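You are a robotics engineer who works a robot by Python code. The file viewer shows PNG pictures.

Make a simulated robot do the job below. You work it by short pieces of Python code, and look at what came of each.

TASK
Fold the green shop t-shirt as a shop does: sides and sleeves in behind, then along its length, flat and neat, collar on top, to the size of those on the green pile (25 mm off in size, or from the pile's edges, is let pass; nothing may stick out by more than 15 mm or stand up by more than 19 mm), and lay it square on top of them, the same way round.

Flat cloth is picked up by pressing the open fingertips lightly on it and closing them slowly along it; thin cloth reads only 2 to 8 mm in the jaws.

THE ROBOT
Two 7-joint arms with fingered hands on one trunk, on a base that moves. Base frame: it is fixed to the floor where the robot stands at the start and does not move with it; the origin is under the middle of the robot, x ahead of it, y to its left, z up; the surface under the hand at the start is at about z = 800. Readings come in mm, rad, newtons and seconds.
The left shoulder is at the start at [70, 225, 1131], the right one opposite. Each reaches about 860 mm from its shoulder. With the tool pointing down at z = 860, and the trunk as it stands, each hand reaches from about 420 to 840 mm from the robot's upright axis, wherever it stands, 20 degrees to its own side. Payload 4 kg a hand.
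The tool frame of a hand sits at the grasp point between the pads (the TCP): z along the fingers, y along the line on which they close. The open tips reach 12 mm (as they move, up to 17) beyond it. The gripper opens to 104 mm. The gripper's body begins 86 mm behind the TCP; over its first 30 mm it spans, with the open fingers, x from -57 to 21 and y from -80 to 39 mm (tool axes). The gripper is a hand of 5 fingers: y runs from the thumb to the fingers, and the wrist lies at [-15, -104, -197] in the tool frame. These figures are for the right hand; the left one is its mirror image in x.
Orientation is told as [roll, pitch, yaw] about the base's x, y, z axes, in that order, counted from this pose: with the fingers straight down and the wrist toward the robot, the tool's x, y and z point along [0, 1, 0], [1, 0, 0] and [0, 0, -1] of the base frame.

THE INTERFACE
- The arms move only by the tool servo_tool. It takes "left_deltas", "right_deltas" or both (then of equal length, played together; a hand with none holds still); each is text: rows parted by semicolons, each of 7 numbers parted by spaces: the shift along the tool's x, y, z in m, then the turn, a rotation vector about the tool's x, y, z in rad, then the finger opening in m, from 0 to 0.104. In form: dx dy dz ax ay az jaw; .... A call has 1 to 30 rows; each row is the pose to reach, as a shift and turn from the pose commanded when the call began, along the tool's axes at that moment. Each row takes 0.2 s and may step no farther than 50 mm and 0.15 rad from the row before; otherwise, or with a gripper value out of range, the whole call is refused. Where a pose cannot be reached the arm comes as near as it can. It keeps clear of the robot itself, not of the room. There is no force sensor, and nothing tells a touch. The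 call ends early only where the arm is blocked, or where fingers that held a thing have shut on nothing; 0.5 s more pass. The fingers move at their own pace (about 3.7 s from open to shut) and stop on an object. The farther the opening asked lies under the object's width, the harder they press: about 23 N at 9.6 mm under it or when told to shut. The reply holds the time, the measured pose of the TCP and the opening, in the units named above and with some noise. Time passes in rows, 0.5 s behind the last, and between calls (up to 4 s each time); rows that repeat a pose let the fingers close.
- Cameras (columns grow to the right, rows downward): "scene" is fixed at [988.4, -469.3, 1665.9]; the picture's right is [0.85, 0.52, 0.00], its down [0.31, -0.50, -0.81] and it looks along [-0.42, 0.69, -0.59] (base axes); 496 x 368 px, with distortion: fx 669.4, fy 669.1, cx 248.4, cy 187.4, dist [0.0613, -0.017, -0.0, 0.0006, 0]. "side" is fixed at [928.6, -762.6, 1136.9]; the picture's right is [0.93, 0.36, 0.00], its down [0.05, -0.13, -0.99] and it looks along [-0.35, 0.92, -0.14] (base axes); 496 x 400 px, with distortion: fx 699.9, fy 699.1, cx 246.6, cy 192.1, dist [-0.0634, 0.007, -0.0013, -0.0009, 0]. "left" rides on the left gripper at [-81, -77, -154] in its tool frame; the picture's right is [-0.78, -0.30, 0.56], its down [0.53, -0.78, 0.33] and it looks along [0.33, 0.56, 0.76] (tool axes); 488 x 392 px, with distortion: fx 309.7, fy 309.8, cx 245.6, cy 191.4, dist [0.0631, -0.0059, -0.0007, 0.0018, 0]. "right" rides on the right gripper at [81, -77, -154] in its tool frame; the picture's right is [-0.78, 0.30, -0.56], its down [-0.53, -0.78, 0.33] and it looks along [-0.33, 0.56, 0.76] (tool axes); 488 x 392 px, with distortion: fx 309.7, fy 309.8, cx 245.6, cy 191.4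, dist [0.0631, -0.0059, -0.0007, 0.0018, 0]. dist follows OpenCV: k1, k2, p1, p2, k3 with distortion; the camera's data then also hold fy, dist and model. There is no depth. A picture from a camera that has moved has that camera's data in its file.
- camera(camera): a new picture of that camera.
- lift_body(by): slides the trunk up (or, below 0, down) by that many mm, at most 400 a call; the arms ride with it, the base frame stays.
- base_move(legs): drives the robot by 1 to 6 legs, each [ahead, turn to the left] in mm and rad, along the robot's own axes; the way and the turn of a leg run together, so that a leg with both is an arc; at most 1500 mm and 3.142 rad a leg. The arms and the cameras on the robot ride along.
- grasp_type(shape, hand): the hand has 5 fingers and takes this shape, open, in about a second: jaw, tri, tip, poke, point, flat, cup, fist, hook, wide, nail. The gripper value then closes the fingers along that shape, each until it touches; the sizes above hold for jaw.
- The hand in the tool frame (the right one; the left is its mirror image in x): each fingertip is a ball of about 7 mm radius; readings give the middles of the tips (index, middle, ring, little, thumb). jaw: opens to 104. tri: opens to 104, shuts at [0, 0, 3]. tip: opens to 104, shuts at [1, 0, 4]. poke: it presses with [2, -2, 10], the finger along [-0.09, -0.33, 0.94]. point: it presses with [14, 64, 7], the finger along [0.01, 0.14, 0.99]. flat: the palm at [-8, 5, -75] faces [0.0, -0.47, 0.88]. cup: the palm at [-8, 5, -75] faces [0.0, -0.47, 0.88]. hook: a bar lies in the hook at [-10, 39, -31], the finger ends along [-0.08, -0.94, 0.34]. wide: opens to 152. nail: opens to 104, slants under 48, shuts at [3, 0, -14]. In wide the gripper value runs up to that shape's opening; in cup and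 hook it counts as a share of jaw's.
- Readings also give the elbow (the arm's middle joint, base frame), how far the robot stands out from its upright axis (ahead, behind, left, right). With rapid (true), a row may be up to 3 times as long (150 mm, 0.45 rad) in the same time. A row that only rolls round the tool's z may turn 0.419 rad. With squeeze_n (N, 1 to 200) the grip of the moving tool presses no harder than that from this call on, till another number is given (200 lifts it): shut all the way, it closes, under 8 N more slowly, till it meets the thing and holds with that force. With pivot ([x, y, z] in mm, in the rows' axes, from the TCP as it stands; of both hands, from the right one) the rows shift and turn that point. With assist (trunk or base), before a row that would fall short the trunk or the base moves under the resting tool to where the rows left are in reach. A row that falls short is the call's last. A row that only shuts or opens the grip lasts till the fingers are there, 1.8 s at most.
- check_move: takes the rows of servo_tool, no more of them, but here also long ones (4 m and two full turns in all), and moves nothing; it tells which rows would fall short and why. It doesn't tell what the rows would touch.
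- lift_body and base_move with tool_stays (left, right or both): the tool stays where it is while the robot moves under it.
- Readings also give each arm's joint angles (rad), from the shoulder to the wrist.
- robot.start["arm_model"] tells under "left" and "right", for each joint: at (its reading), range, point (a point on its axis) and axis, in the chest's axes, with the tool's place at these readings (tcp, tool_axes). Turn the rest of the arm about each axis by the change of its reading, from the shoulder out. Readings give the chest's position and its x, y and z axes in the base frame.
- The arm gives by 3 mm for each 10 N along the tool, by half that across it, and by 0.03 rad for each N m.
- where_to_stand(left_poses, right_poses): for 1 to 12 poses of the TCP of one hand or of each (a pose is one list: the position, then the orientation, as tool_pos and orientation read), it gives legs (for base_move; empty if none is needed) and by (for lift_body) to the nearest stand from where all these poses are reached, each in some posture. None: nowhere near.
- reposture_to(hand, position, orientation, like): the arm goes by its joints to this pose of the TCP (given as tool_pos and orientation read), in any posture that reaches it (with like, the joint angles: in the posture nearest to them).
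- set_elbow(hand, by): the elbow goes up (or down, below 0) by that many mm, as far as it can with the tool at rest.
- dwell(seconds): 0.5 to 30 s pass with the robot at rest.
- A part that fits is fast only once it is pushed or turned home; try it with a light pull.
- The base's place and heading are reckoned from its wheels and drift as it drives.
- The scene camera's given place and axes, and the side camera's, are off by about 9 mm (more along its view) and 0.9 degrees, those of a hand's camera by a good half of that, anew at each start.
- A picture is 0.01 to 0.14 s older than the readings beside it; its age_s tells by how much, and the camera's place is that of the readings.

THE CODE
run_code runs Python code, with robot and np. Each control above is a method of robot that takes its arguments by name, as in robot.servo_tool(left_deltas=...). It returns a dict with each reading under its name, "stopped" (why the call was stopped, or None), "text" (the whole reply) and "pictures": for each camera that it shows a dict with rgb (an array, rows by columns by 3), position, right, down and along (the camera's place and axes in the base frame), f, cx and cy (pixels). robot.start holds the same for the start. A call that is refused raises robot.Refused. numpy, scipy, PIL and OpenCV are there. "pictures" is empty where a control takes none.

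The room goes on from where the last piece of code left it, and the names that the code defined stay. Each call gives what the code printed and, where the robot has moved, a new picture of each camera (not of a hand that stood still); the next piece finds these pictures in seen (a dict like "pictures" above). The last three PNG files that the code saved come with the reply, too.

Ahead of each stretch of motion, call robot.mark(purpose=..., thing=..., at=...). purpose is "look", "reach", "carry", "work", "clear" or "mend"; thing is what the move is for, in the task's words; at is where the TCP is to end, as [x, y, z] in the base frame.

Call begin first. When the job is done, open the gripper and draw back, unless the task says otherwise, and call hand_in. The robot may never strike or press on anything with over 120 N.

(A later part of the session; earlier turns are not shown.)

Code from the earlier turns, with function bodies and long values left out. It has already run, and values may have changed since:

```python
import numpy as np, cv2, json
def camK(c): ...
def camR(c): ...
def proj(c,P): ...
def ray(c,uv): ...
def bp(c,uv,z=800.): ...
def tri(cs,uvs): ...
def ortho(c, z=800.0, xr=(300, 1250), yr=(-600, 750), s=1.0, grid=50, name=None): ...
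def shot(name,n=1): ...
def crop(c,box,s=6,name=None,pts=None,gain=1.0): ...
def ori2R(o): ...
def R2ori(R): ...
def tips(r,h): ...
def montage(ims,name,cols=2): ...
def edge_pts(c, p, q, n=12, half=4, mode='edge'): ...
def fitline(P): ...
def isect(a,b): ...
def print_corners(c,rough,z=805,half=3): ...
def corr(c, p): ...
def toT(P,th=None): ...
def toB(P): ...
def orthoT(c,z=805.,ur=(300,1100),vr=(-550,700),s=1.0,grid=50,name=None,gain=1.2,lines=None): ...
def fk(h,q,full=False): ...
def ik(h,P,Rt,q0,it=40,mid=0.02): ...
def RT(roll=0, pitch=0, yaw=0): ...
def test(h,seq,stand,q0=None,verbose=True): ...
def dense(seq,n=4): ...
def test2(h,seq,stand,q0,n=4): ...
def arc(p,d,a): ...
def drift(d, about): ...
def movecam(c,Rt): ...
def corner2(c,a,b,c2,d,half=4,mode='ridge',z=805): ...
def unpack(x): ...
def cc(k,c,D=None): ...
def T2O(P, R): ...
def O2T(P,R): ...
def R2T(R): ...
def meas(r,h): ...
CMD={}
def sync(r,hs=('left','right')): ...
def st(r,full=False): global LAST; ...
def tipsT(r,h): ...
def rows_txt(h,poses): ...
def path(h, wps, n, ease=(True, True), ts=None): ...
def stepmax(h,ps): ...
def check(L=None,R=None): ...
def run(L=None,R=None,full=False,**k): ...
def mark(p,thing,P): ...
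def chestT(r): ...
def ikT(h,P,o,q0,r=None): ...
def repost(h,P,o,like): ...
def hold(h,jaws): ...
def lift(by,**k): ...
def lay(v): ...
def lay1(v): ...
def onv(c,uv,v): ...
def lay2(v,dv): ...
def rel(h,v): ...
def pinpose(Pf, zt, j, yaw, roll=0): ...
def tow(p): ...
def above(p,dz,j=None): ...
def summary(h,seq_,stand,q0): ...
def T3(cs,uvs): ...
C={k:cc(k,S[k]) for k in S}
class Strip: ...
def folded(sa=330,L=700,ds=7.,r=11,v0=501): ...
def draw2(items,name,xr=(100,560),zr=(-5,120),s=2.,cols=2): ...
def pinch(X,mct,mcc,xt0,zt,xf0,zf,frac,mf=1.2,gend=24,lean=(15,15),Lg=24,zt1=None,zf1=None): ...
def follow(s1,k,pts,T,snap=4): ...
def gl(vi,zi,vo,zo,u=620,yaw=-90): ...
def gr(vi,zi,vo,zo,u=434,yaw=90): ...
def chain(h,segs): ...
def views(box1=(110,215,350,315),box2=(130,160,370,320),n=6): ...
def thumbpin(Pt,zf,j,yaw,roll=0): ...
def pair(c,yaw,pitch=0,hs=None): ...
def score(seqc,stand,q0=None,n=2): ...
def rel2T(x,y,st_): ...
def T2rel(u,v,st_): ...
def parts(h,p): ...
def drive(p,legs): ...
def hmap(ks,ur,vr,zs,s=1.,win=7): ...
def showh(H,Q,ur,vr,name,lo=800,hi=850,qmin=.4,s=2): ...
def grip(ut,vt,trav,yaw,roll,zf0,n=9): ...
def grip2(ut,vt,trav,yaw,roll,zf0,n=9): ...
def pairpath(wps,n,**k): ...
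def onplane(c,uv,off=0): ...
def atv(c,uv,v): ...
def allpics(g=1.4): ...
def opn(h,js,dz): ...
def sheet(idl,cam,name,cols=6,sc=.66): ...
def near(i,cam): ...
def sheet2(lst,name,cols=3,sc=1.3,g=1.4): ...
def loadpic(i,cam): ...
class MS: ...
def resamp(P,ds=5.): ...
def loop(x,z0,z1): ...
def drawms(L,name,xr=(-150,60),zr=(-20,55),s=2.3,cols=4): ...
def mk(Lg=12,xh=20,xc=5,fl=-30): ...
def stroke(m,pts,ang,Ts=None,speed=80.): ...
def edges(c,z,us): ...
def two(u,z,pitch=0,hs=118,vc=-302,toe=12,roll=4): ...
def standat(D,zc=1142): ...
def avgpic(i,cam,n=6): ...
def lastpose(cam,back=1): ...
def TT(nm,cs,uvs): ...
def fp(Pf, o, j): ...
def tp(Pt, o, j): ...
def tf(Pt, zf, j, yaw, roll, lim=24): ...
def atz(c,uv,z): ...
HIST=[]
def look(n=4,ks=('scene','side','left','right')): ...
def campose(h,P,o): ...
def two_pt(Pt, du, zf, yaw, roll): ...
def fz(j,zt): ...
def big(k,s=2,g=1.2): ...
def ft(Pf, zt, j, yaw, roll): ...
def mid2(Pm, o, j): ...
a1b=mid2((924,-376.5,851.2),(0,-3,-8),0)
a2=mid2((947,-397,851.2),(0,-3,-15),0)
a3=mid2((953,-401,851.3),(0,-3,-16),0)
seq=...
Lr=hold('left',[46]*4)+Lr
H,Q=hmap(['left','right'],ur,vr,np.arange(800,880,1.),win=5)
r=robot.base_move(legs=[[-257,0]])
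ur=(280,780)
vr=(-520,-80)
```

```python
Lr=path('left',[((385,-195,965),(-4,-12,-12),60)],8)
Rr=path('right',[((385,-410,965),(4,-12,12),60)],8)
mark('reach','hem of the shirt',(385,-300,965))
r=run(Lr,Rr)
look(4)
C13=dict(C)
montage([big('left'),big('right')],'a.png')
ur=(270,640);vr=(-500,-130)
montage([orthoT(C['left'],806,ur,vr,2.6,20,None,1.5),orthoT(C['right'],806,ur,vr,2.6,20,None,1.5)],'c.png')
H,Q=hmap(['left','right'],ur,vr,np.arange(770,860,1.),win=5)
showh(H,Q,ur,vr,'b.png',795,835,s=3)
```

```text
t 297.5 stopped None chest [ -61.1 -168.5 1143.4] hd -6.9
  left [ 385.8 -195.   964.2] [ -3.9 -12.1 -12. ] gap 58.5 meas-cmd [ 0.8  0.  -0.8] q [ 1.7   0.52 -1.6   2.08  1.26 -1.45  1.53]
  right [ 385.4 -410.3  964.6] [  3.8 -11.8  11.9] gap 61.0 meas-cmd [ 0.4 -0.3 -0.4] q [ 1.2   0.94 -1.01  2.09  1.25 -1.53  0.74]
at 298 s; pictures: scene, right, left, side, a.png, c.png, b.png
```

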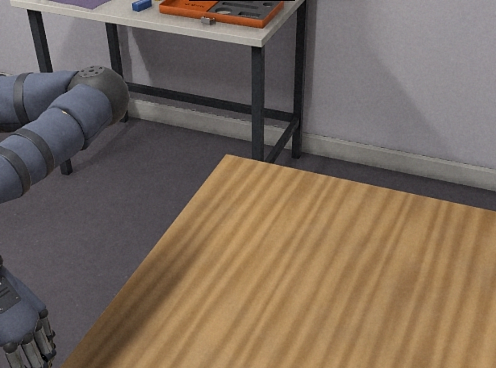

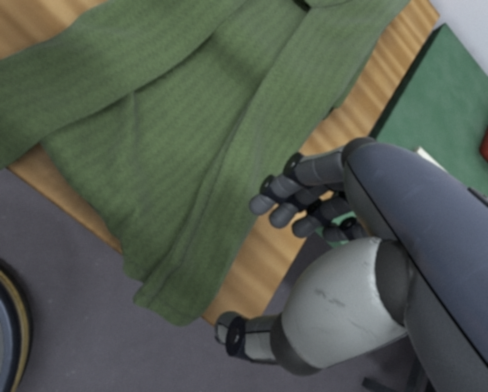

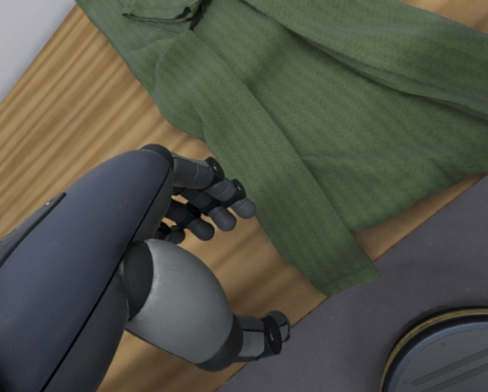

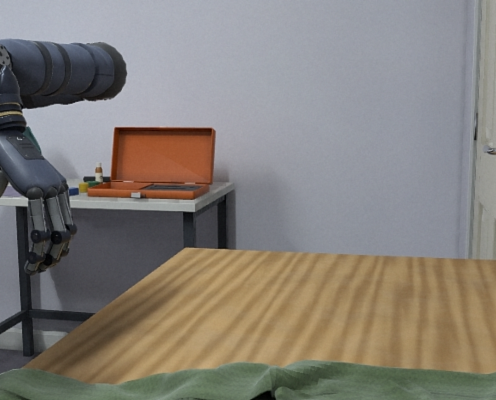

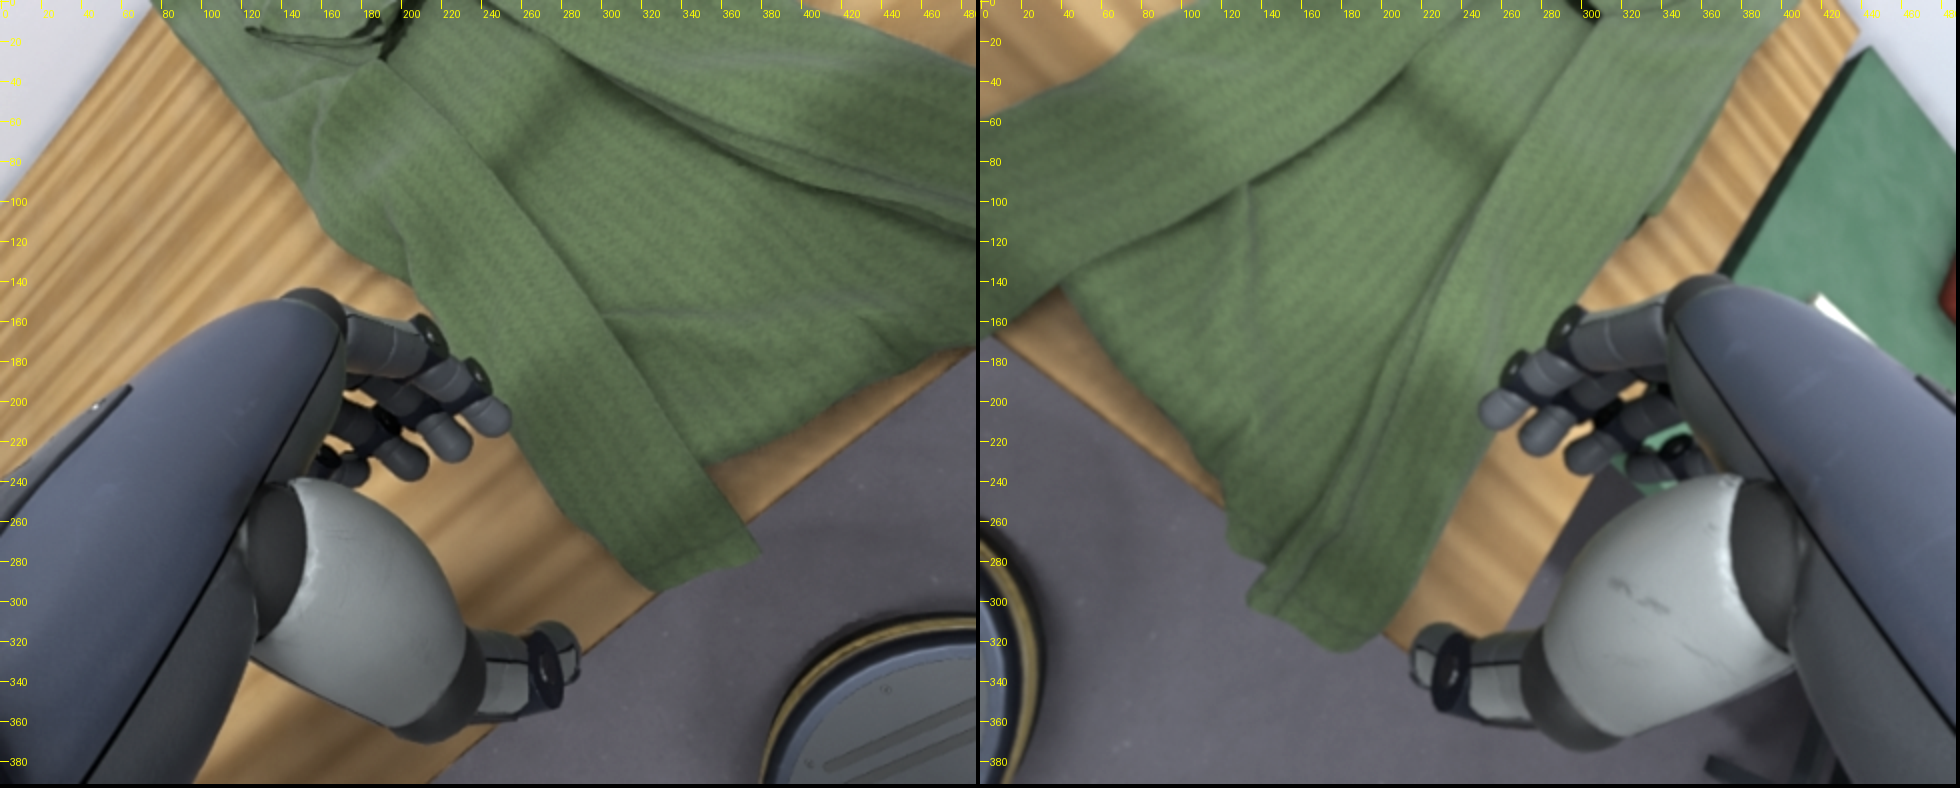

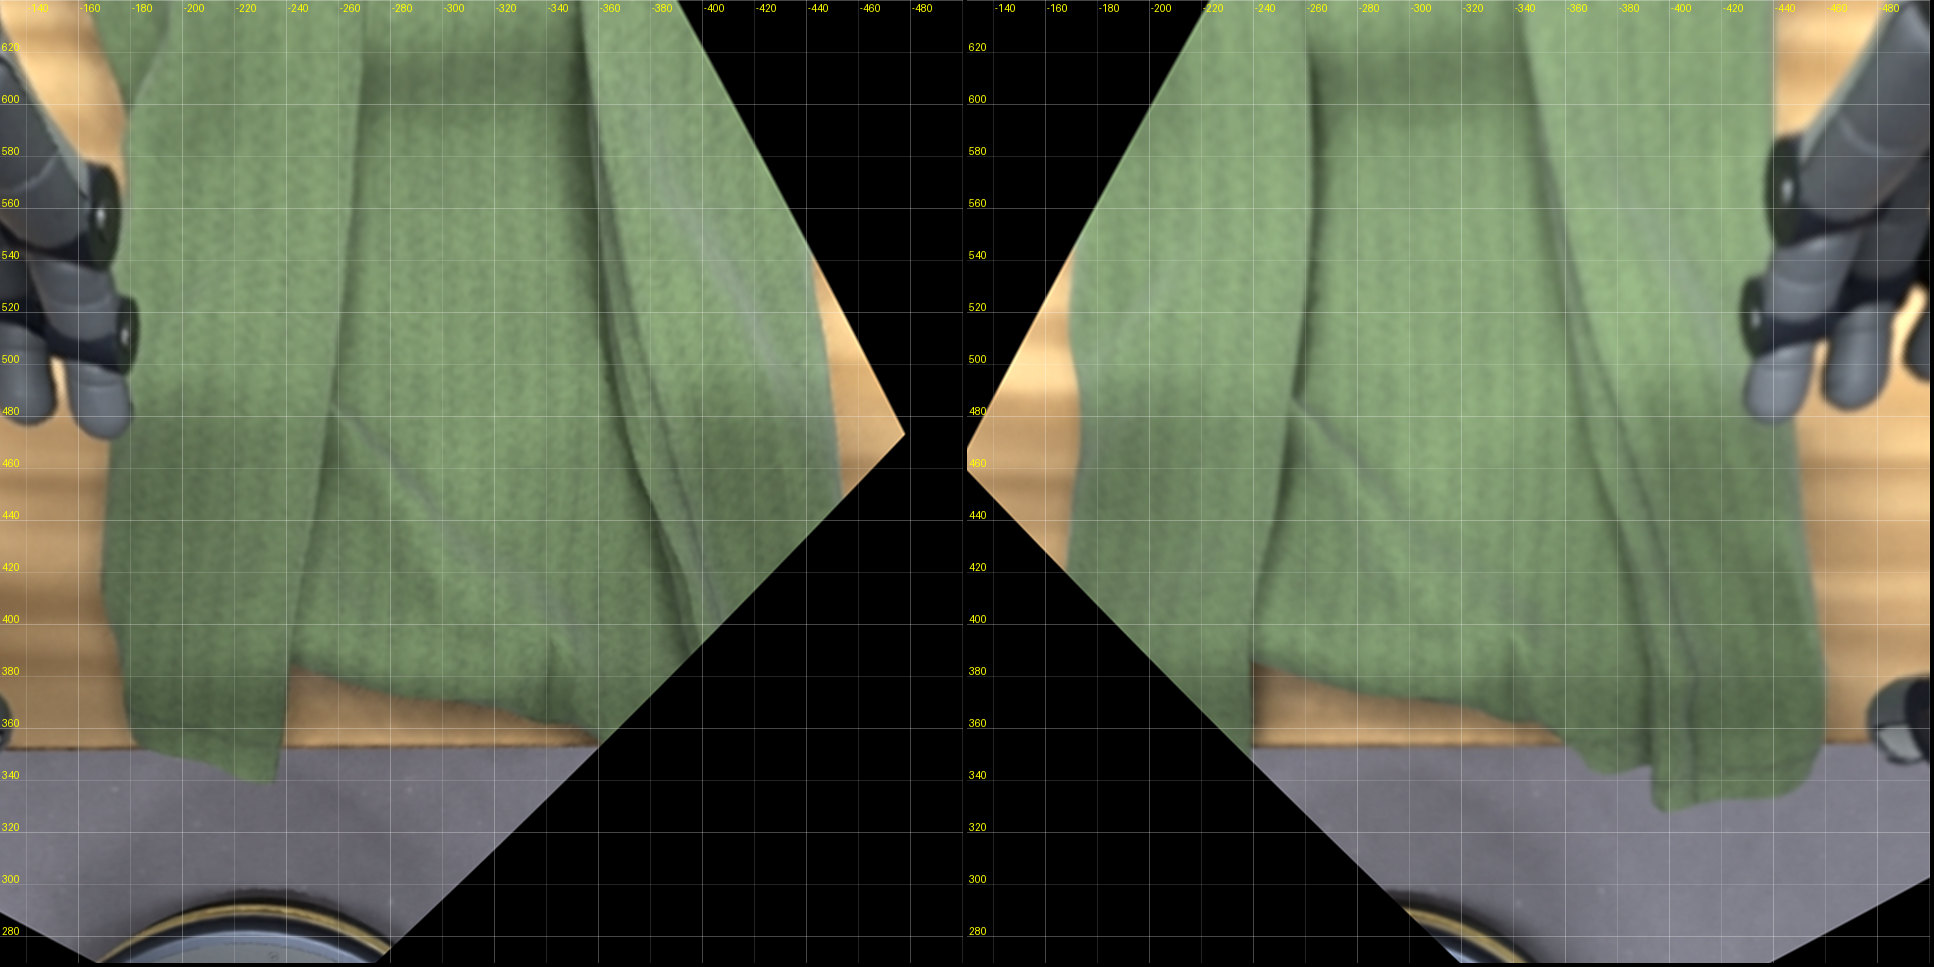

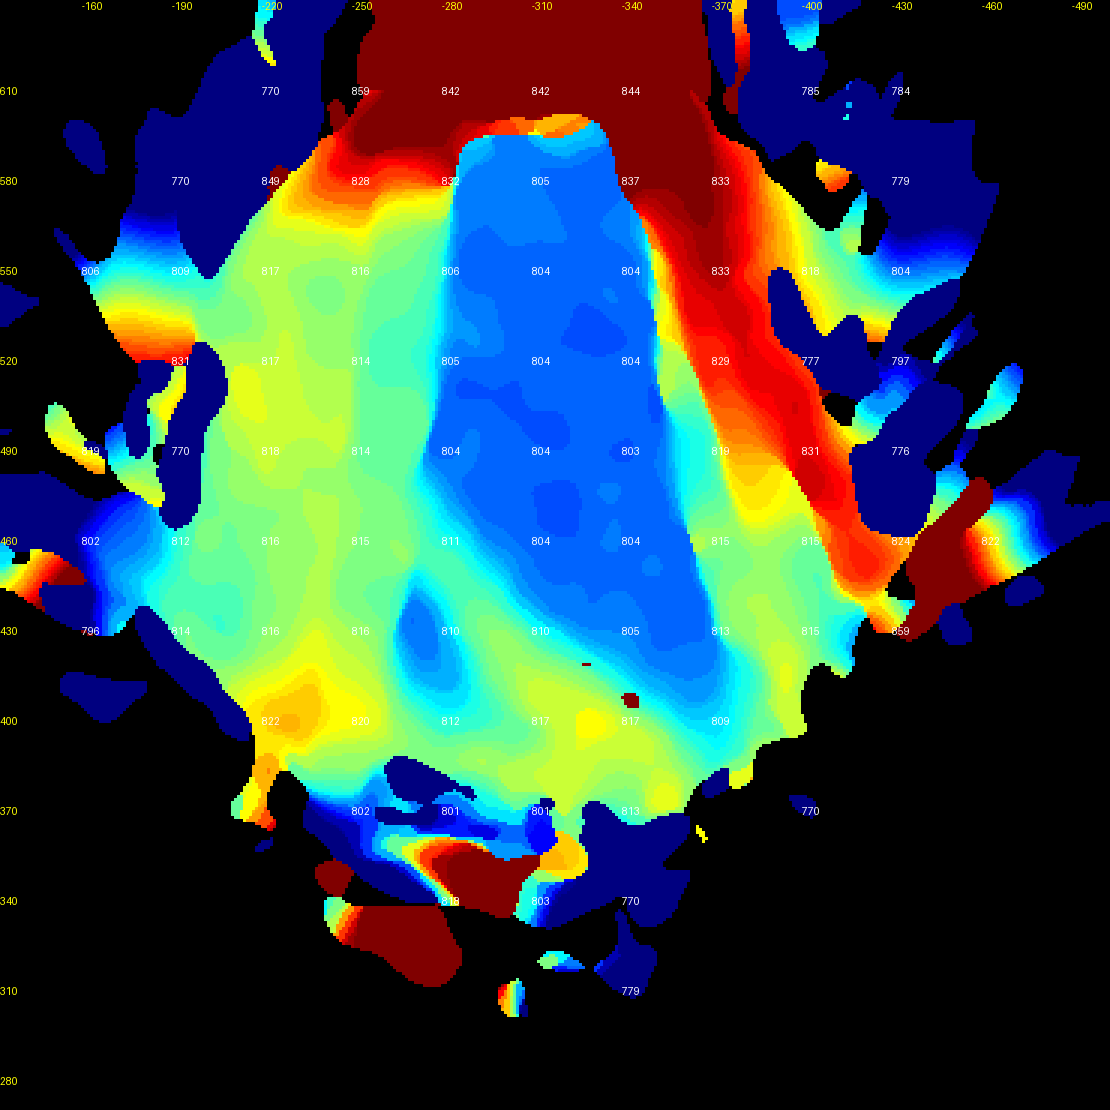

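```python
Cp=HIST[-2]
ur=(300,480);vr=(-280,-140)
H,Q=hmap([Cp['left'],C['left']],ur,vr,np.arange(785,845,1.),win=4)
I1=showh(H,Q,ur,vr,None,795,835,s=5)
ur=(300,480);vr=(-480,-330)
H,Q=hmap([Cp['right'],C['right']],ur,vr,np.arange(785,845,1.),win=4)
I2=showh(H,Q,ur,vr,None,795,835,s=5)
montage([I1,I2],'a.png')
montage([crop(C['left'],(250,180,410,320),6,gain=1.8),crop(C['right'],(90,200,250,340),6,gain=1.8)],'b.png')
montage([crop(Cp['left'],(350,270,488,392),7,gain=1.8),crop(Cp['right'],(60,290,200,392),7,gain=1.8)],'c.png')
```

```text
at 298 s; pictures: a.png, b.png, c.png
```

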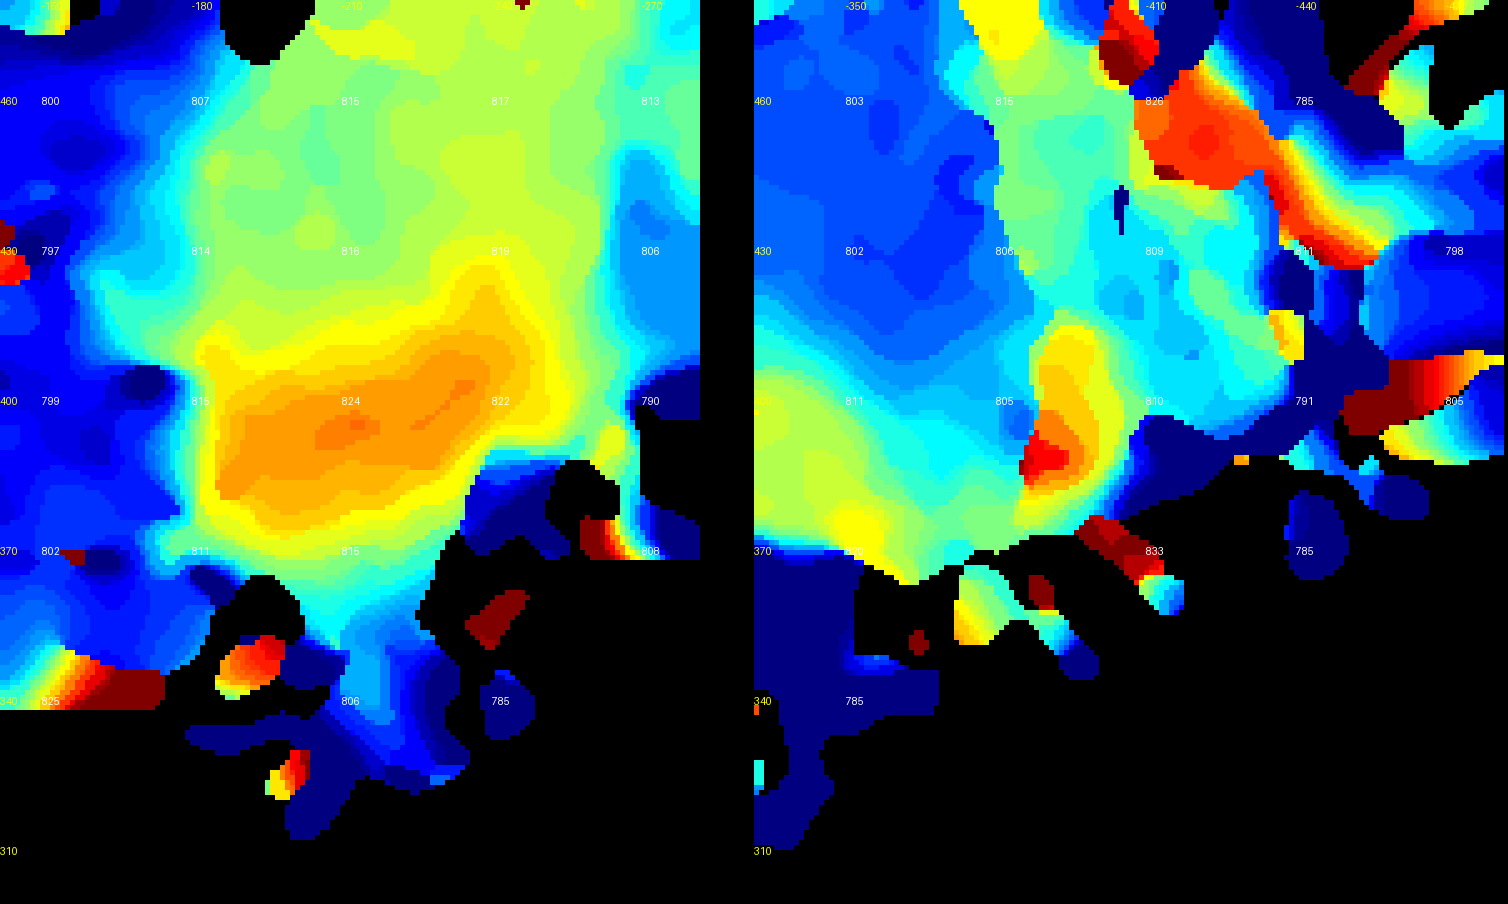

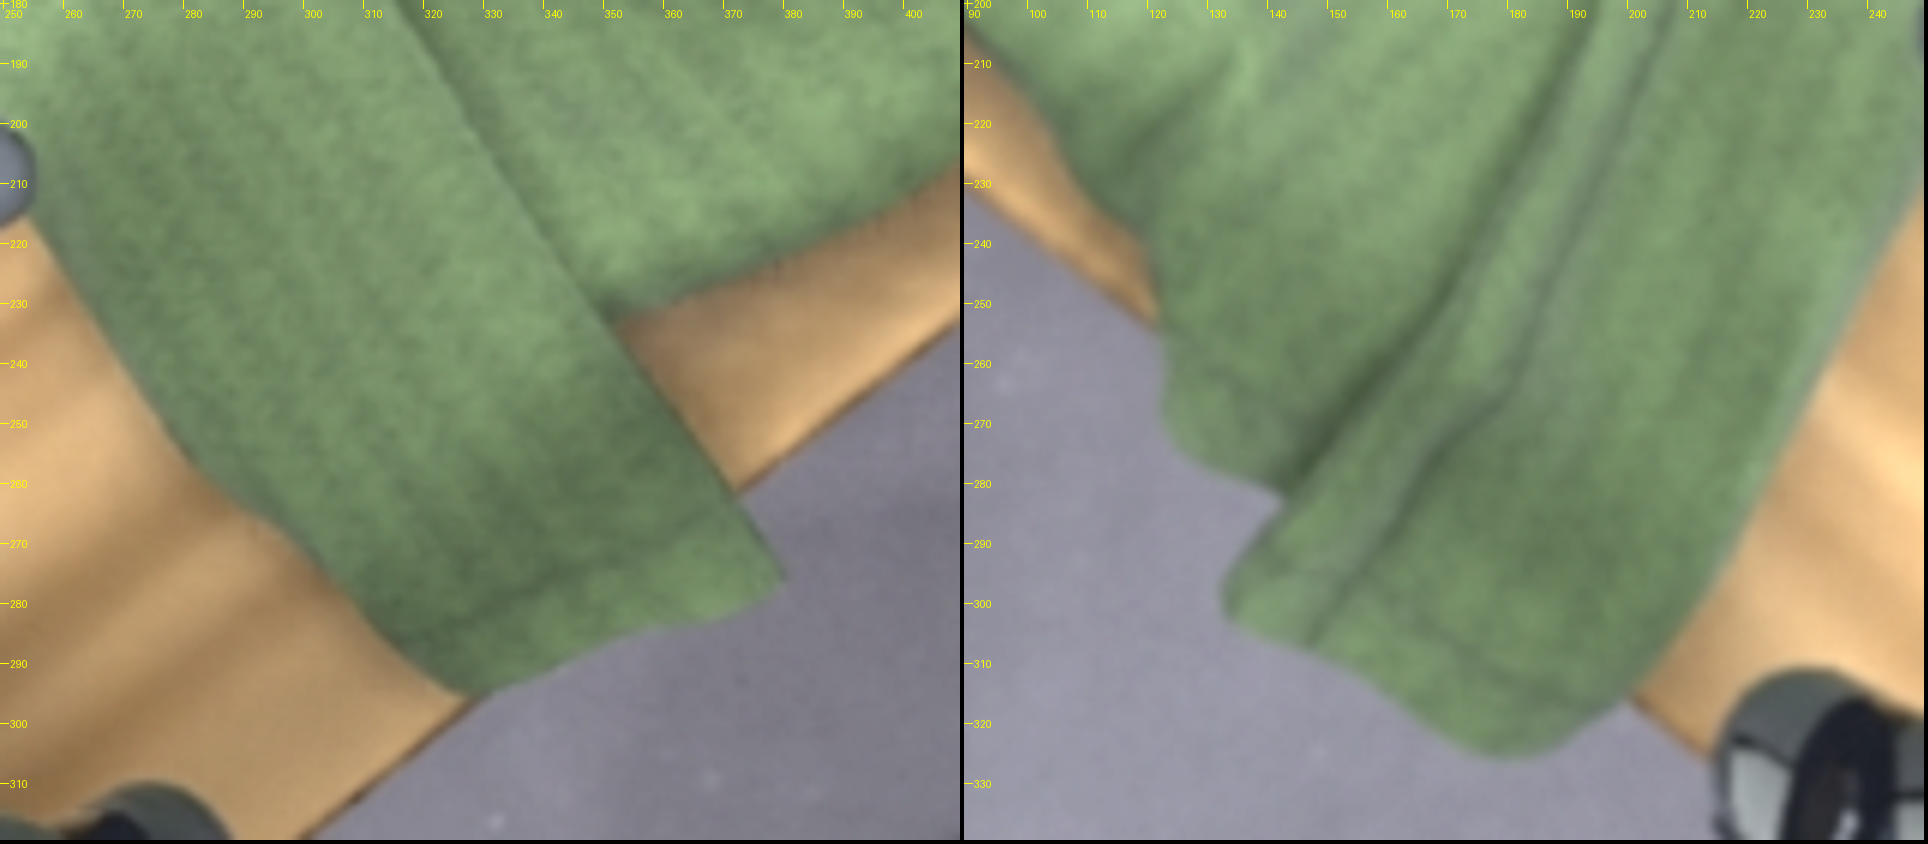

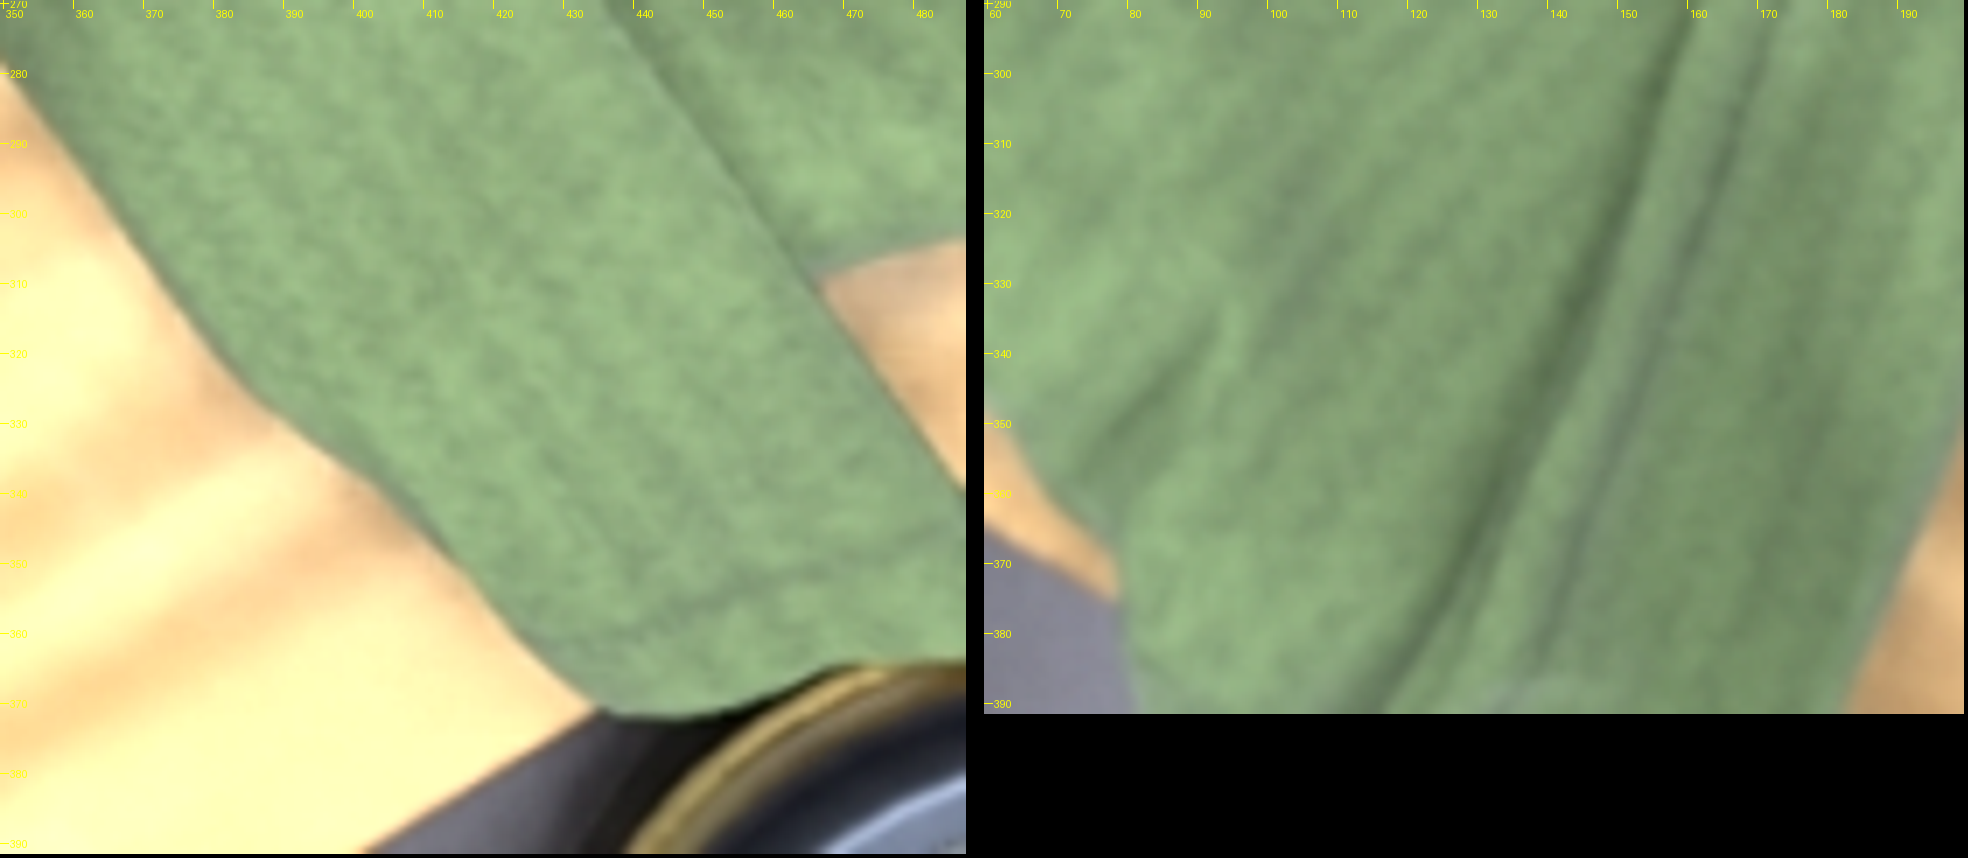

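```python
def scoop(uf,ut,v,zf,yaw,roll,lim=22,j=None):
    # fingertips at (uf,v,zf); thumb ut (measured along u) lower by the lean
    c=np.cos(np.radians(yaw)); du=(uf-ut)/c
    d=du/np.cos(np.radians(lim)); jj=max(d-15,0) if j is None else j
    return fp((uf,v,zf),(roll,lim,yaw),jj)
def tipsof(p,h):
    P,R,j=p; sx=1 if h=='right' else -1
    T=np.array([[6*sx,j/2+7.5,3.8],[-11*sx,j/2+7.5,3.8],[-27*sx,j/2+7.5,0],[-42*sx,j/2+9,-12],[0,-j/2-7.5,2.8]])
    return (P+T@R.T).round(1)
sL=[scoop(a,b,-205,811.0,0,0) for a,b in ((381,332),(375,332),(369,332),(364,333),(361,337),(360,342))]
for p in sL: print(p[0].round(1),round(p[2],1),tipsof(p,'left')[[0,4]].tolist())
pin=mid2((368,-379,808.6),(0,0,14),0); print(tipsof(pin,'right'))
Lr=path('left',[((362,-204,880),(-1,14,-3),42),above(sL[0],25)],11)
Rr=path('right',[((368,-388,880),(1,-3,14),25),above(pin,27,6)],11)
check(Lr+sL[:1]+sL,Rr+[pin]*7)
```

```text
[ 354.9 -205.   805. ] 37.8 [[380.9, -211.0, 811.4], [331.5, -205.0, 792.5]]
[ 351.9 -205.   806.2] 31.4 [[374.9, -211.0, 811.4], [331.5, -205.0, 794.9]]
[ 348.9 -205.   807.4] 24.9 [[368.9, -211.0, 811.4], [331.5, -205.0, 797.3]]
[ 346.9 -205.   808.6] 18.4 [[363.9, -211.0, 811.4], [332.5, -205.0, 799.8]]
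[ 347.4 -205.   810. ] 10.9 [[360.9, -211.0, 811.4], [336.5, -205.0, 802.6]]
[ 349.4 -205.   811.3] 4.4 [[359.9, -211.0, 811.4], [341.5, -205.0, 805.0]]
[[ 365.9 -370.8  808.8]
 [ 370.1 -387.2  808.8]
 [ 373.9 -402.8  812.6]
 [ 379.  -417.   824.6]
 [ 352.8 -380.2  809.8]]
left 18 rows, max step 25.0 mm 0.092 rad
right 18 rows, max step 27.0 mm 0.032 rad
every row is in reach
left fingertips at the last pose, as now bent (base frame): [[419.0, -142.0, 821.0], [417.0, -125.0, 821.0], [413.0, -109.0, 825.0], [408.0, -95.0, 836.0], [351.0, -147.0, 794.0]]
right fingertips at the last pose, as now bent (base frame): [[454.0, -291.0, 808.0], [461.0, -306.0, 808.0], [469.0, -321.0, 812.0], [476.0, -335.0, 824.0], [388.0, -326.0, 809.0]]
at 298 s; pictures: scene, side
```

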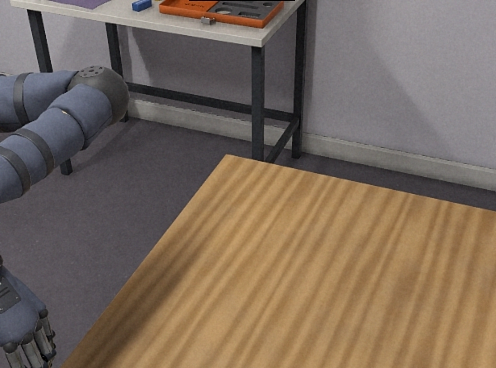

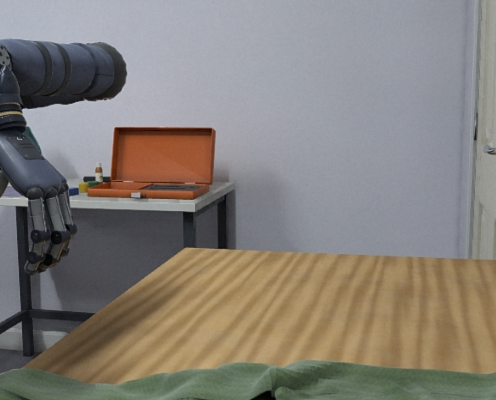

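```python
sL=[scoop(a,b,-207+(381-a)*0.08,811.0,-5,-2) for a,b in ((381,332),(375,332),(369,332),(364,333),(361,337),(360,342))]
for p in sL: print(p[0].round(1),round(p[2],1),tipsof(p,'left')[[0,1,4]].tolist())
pin=mid2((369,-381,808.8),(2,0,22),0); print(tipsof(pin,'right'))
Lr=path('left',[((362,-202,880),(-2,14,-7),42),above(sL[0],25)],11)
Rr=path('right',[((366,-392,880),(3,-3,20),25),above(pin,27,6)],11)
mark('reach','hem of the shirt',sL[0][0])
r=run(Lr,Rr)
look(3,('left','right'))
print(tipsT(r,'left').round(1)); print(tipsT(r,'right').round(1))
montage([big('left'),big('right')],'a.png')
def marks(r):
    return [[(t[0]-3,t[1]),(t[0]+3,t[1]),(t[0],t[1]),(t[0],t[1]-3),(t[0],t[1]+3)] for h in('left','right') for t in tipsT(r,h)]
montage([orthoT(C['left'],805,(300,480),(-320,-140),5,20,None,1.6,lines=marks(r)),orthoT(C['right'],805,(300,480),(-470,-290),5,20,None,1.6,lines=marks(r))],'c.png')
```

```text
[ 354.9 -204.6  805. ] 38.1 [[380.3, -212.9, 811.6], [382.0, -196.0, 811.0], [331.5, -202.6, 792.4]]
[ 351.9 -204.4  806.2] 31.6 [[374.3, -212.5, 811.6], [376.0, -195.6, 811.0], [331.5, -202.7, 794.9]]
[ 348.9 -204.1  807.4] 25.1 [[368.3, -212.0, 811.6], [370.0, -195.1, 811.0], [331.5, -202.7, 797.3]]
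[ 346.9 -204.   808.6] 18.6 [[363.3, -211.6, 811.6], [365.0, -194.7, 811.0], [332.5, -202.8, 799.7]]
[ 347.4 -204.1  810. ] 11.0 [[360.3, -211.3, 811.6], [362.0, -194.4, 811.0], [336.5, -203.2, 802.6]]
[ 349.4 -204.2  811.2] 4.5 [[359.3, -211.3, 811.6], [361.0, -194.4, 811.0], [341.5, -203.7, 805.0]]
[[ 365.8 -373.1  809.3]
 [ 372.2 -388.9  808.7]
 [ 378.2 -403.8  811.9]
 [ 385.4 -417.6  823.4]
 [ 354.2 -384.3  810.1]]
t 300.2 stopped None chest [ -61.1 -168.4 1142.8] hd -6.9
  left [ 355.8 -205.7  829.3] [-2.4 21.8 -4.7] gap 38.9 meas-cmd [ 0.9 -1.2 -0.7] q [ 1.41  0.24 -2.1   2.25  0.22 -1.85  2.2 ]
  right [ 361.9 -381.4  839. ] [ 2.3 -0.  22. ] gap 9.6 meas-cmd [ 0.8  0.2 -0.9] q [ 0.85  1.04 -1.14  2.24  0.8  -1.08  0.71]
[[ 381.1 -213.7  835.7]
 [ 382.3 -197.6  834.8]
 [ 383.9 -180.9  838. ]
 [ 382.1 -164.9  849.5]
 [ 330.8 -203.9  816.4]]
[[ 367.7 -372.3  836.5]
 [ 375.2 -386.8  835.4]
 [ 381.3 -403.3  837.5]
 [ 390.  -416.9  849.2]
 [ 351.5 -384.9  836.9]]
at 300 s; pictures: scene, right, left, side, a.png, c.png
```

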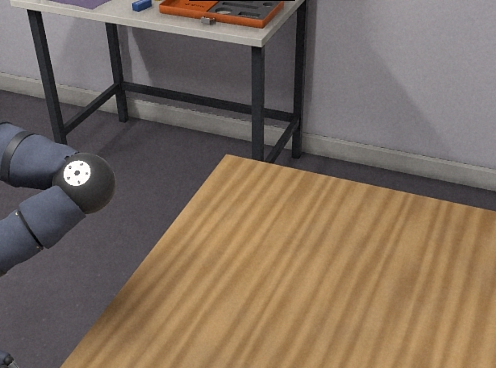

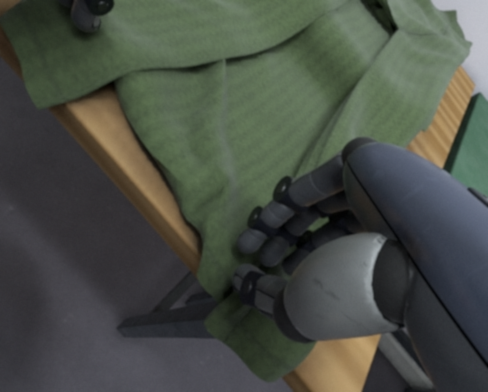

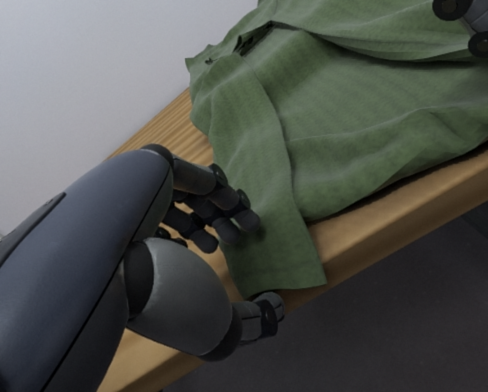

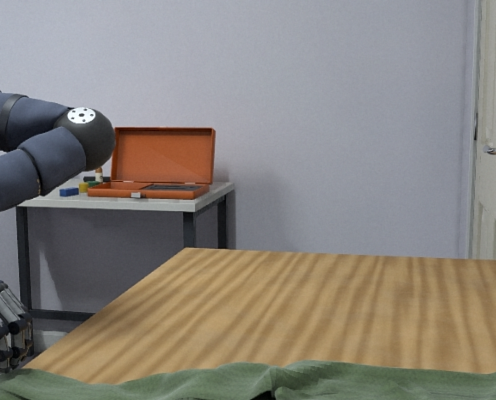

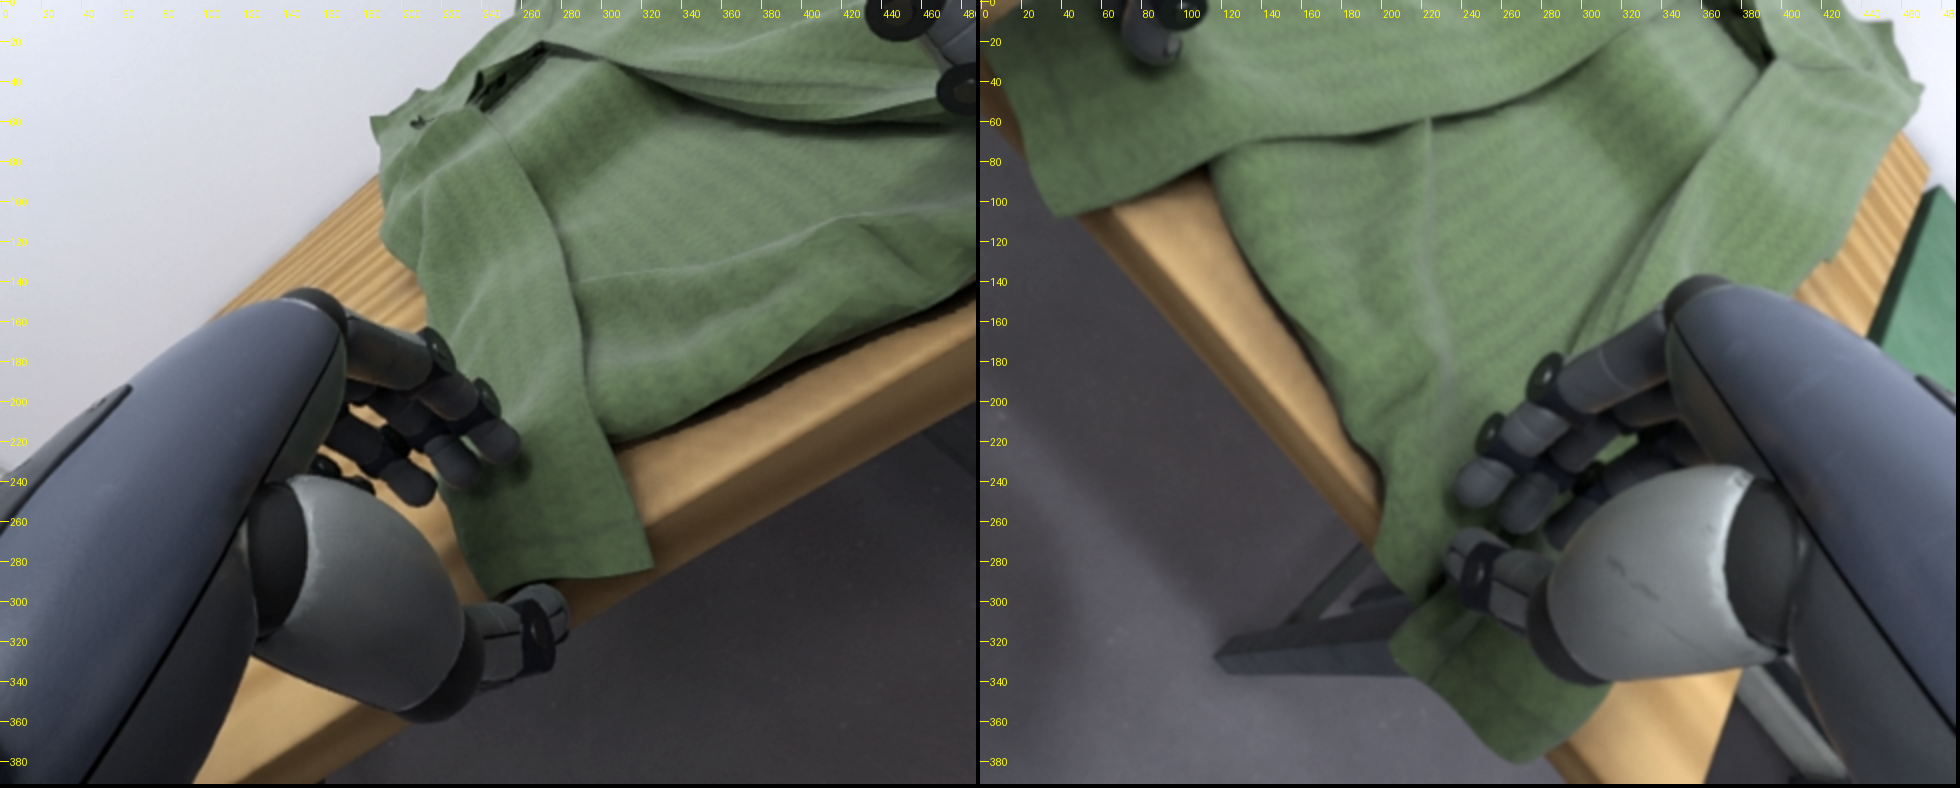

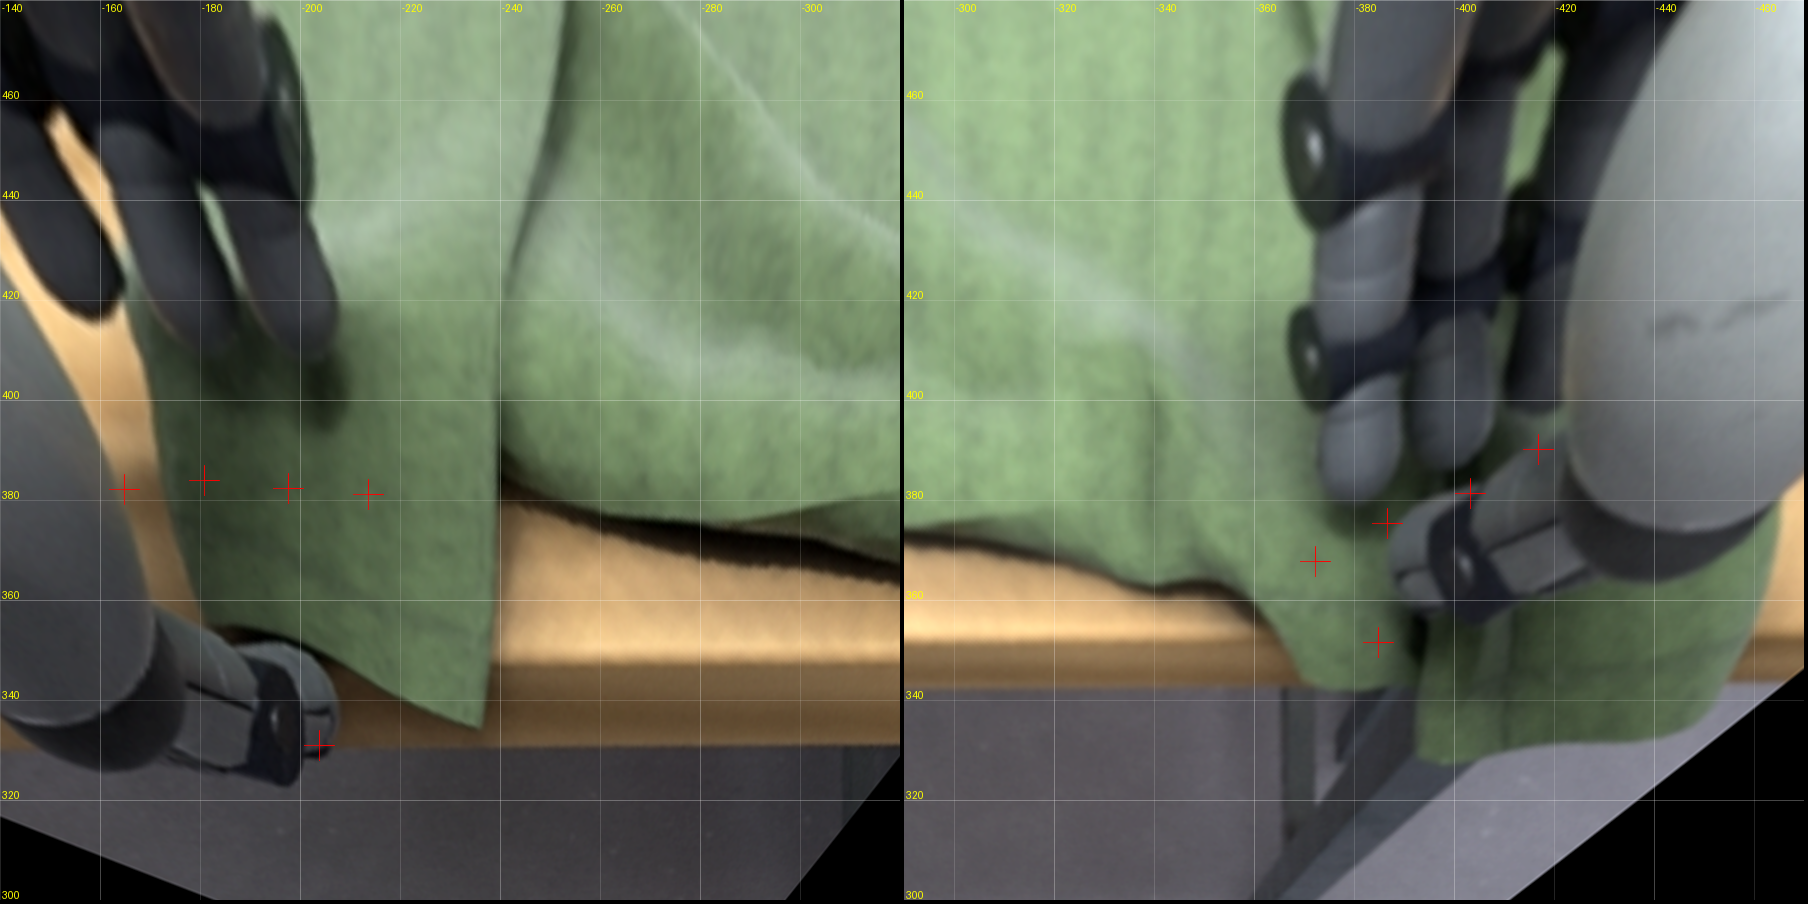

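```python
sL=[scoop(a,b,-207+(381-a)*0.08,810.5,-5,-2) for a,b in ((381,332),(375,332),(369,332),(364,333),(361,337))]
Lr=path('left',[above(sL[0],0)],4)+sL[1:]
pin=mid2((368,-382,810.3),(2,0,22),0)
Rr=path('right',[above(pin,0)],6); Rr+=[Rr[-1]]*(len(Lr)-len(Rr))
r=run(Lr,Rr)
look(3,('left','right'))
print(tipsT(r,'left').round(1)); print(tipsT(r,'right').round(1))
montage([crop(C['left'],(190,190,350,330),6,gain=1.8),crop(C['right'],(0,0,200,175),5,gain=1.8)],'a.png')
```

```text
t 302.3 stopped None chest [ -61.3 -168.2 1142.8] hd -6.9
  left [ 348.  -204.9  809.9] [-2.3 22.  -4.7] gap 16.3 meas-cmd [ 0.5 -0.8  0.4] q [ 1.36  0.22 -2.14  2.22  0.18 -1.86  2.23]
  right [ 361.3 -382.3  815.4] [ 2.2  0.2 22. ] gap 0.0 meas-cmd [1.1 0.3 1. ] q [ 0.8   1.03 -1.16  2.21  0.74 -1.03  0.71]
[[ 362.4 -212.6  812.3]
 [ 364.9 -195.7  812.4]
 [ 361.3 -177.6  813.6]
 [ 358.9 -162.8  824.7]
 [ 333.9 -204.6  801. ]]
[[ 364.9 -378.3  811.2]
 [ 366.  -392.   810.8]
 [ 371.  -408.2  813.8]
 [ 378.9 -421.8  825.8]
 [ 358.1 -385.5  811.2]]
at 304 s; pictures: scene, right, left, side
```

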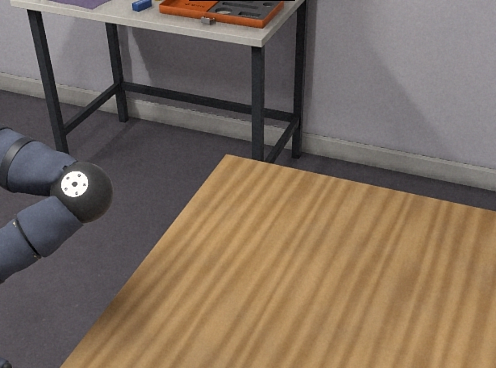

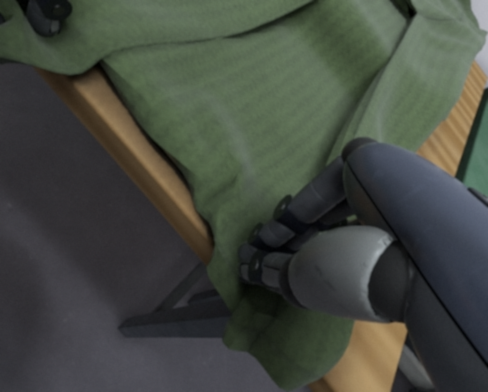

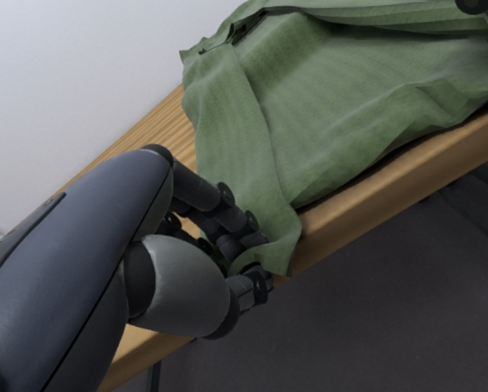

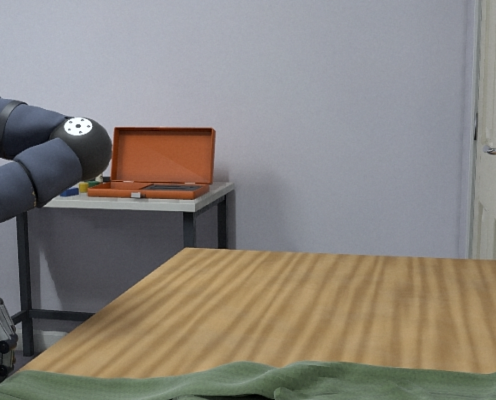

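```python
p1=scoop(360,342,-205.3,811.5,-5,-2); p2=scoop(359,344,-205.3,813,-5,-2,j=0)
Lr=[p1,p2,p2,p2,p2]
r=run(Lr,None); print(r['left_fingertips'])
Lr=path('left',[((348,-195,845),(-2,18,-5),0)],4)
r=run(Lr,None); print(r['left_fingertips'])
look(3,('left','right'))
montage([big('left'),big('right')],'a.png')
```

```text
t 306.9 stopped None chest [ -61.4 -168.3 1142.3] hd -6.9
  left [ 350.7 -205.1  814.1] [-2.4 21.8 -4.7] gap 5.5 meas-cmd [ 0.2 -0.6  0. ] q [ 1.38  0.22 -2.14  2.23  0.2  -1.85  2.23]
  right [ 361.2 -382.2  815.4] [ 2.2  0.1 22. ] gap 0.0 meas-cmd [1.  0.4 1. ] q [ 0.8   1.03 -1.16  2.22  0.74 -1.03  0.71]
[[-6.6, 9.2, 4.1], [11.6, 8.5, 3.0], [27.9, 4.7, 0.4], [42.9, 6.4, -12.4], [-1.5, -6.2, 1.2]]
t 308.4 stopped None chest [ -61.3 -168.3 1142.7] hd -6.9
  left [ 348.9 -195.1  844.9] [-2.  18.1 -4.9] gap 5.5 meas-cmd [ 0.9 -0.1 -0.1] q [ 1.45  0.28 -2.05  2.31  0.32 -1.83  2.18]
  right [ 361.3 -382.4  815.2] [ 2.2  0.1 22. ] gap 0.0 meas-cmd [1.1 0.2 0.8] q [ 0.8   1.03 -1.16  2.21  0.74 -1.03  0.71]
[[-5.7, 8.2, 2.9], [11.6, 8.5, 3.0], [27.9, 4.7, 0.4], [42.9, 6.4, -12.4], [-0.5, -4.3, 0.6]]
at 310 s; pictures: scene, left, side, a.png
```

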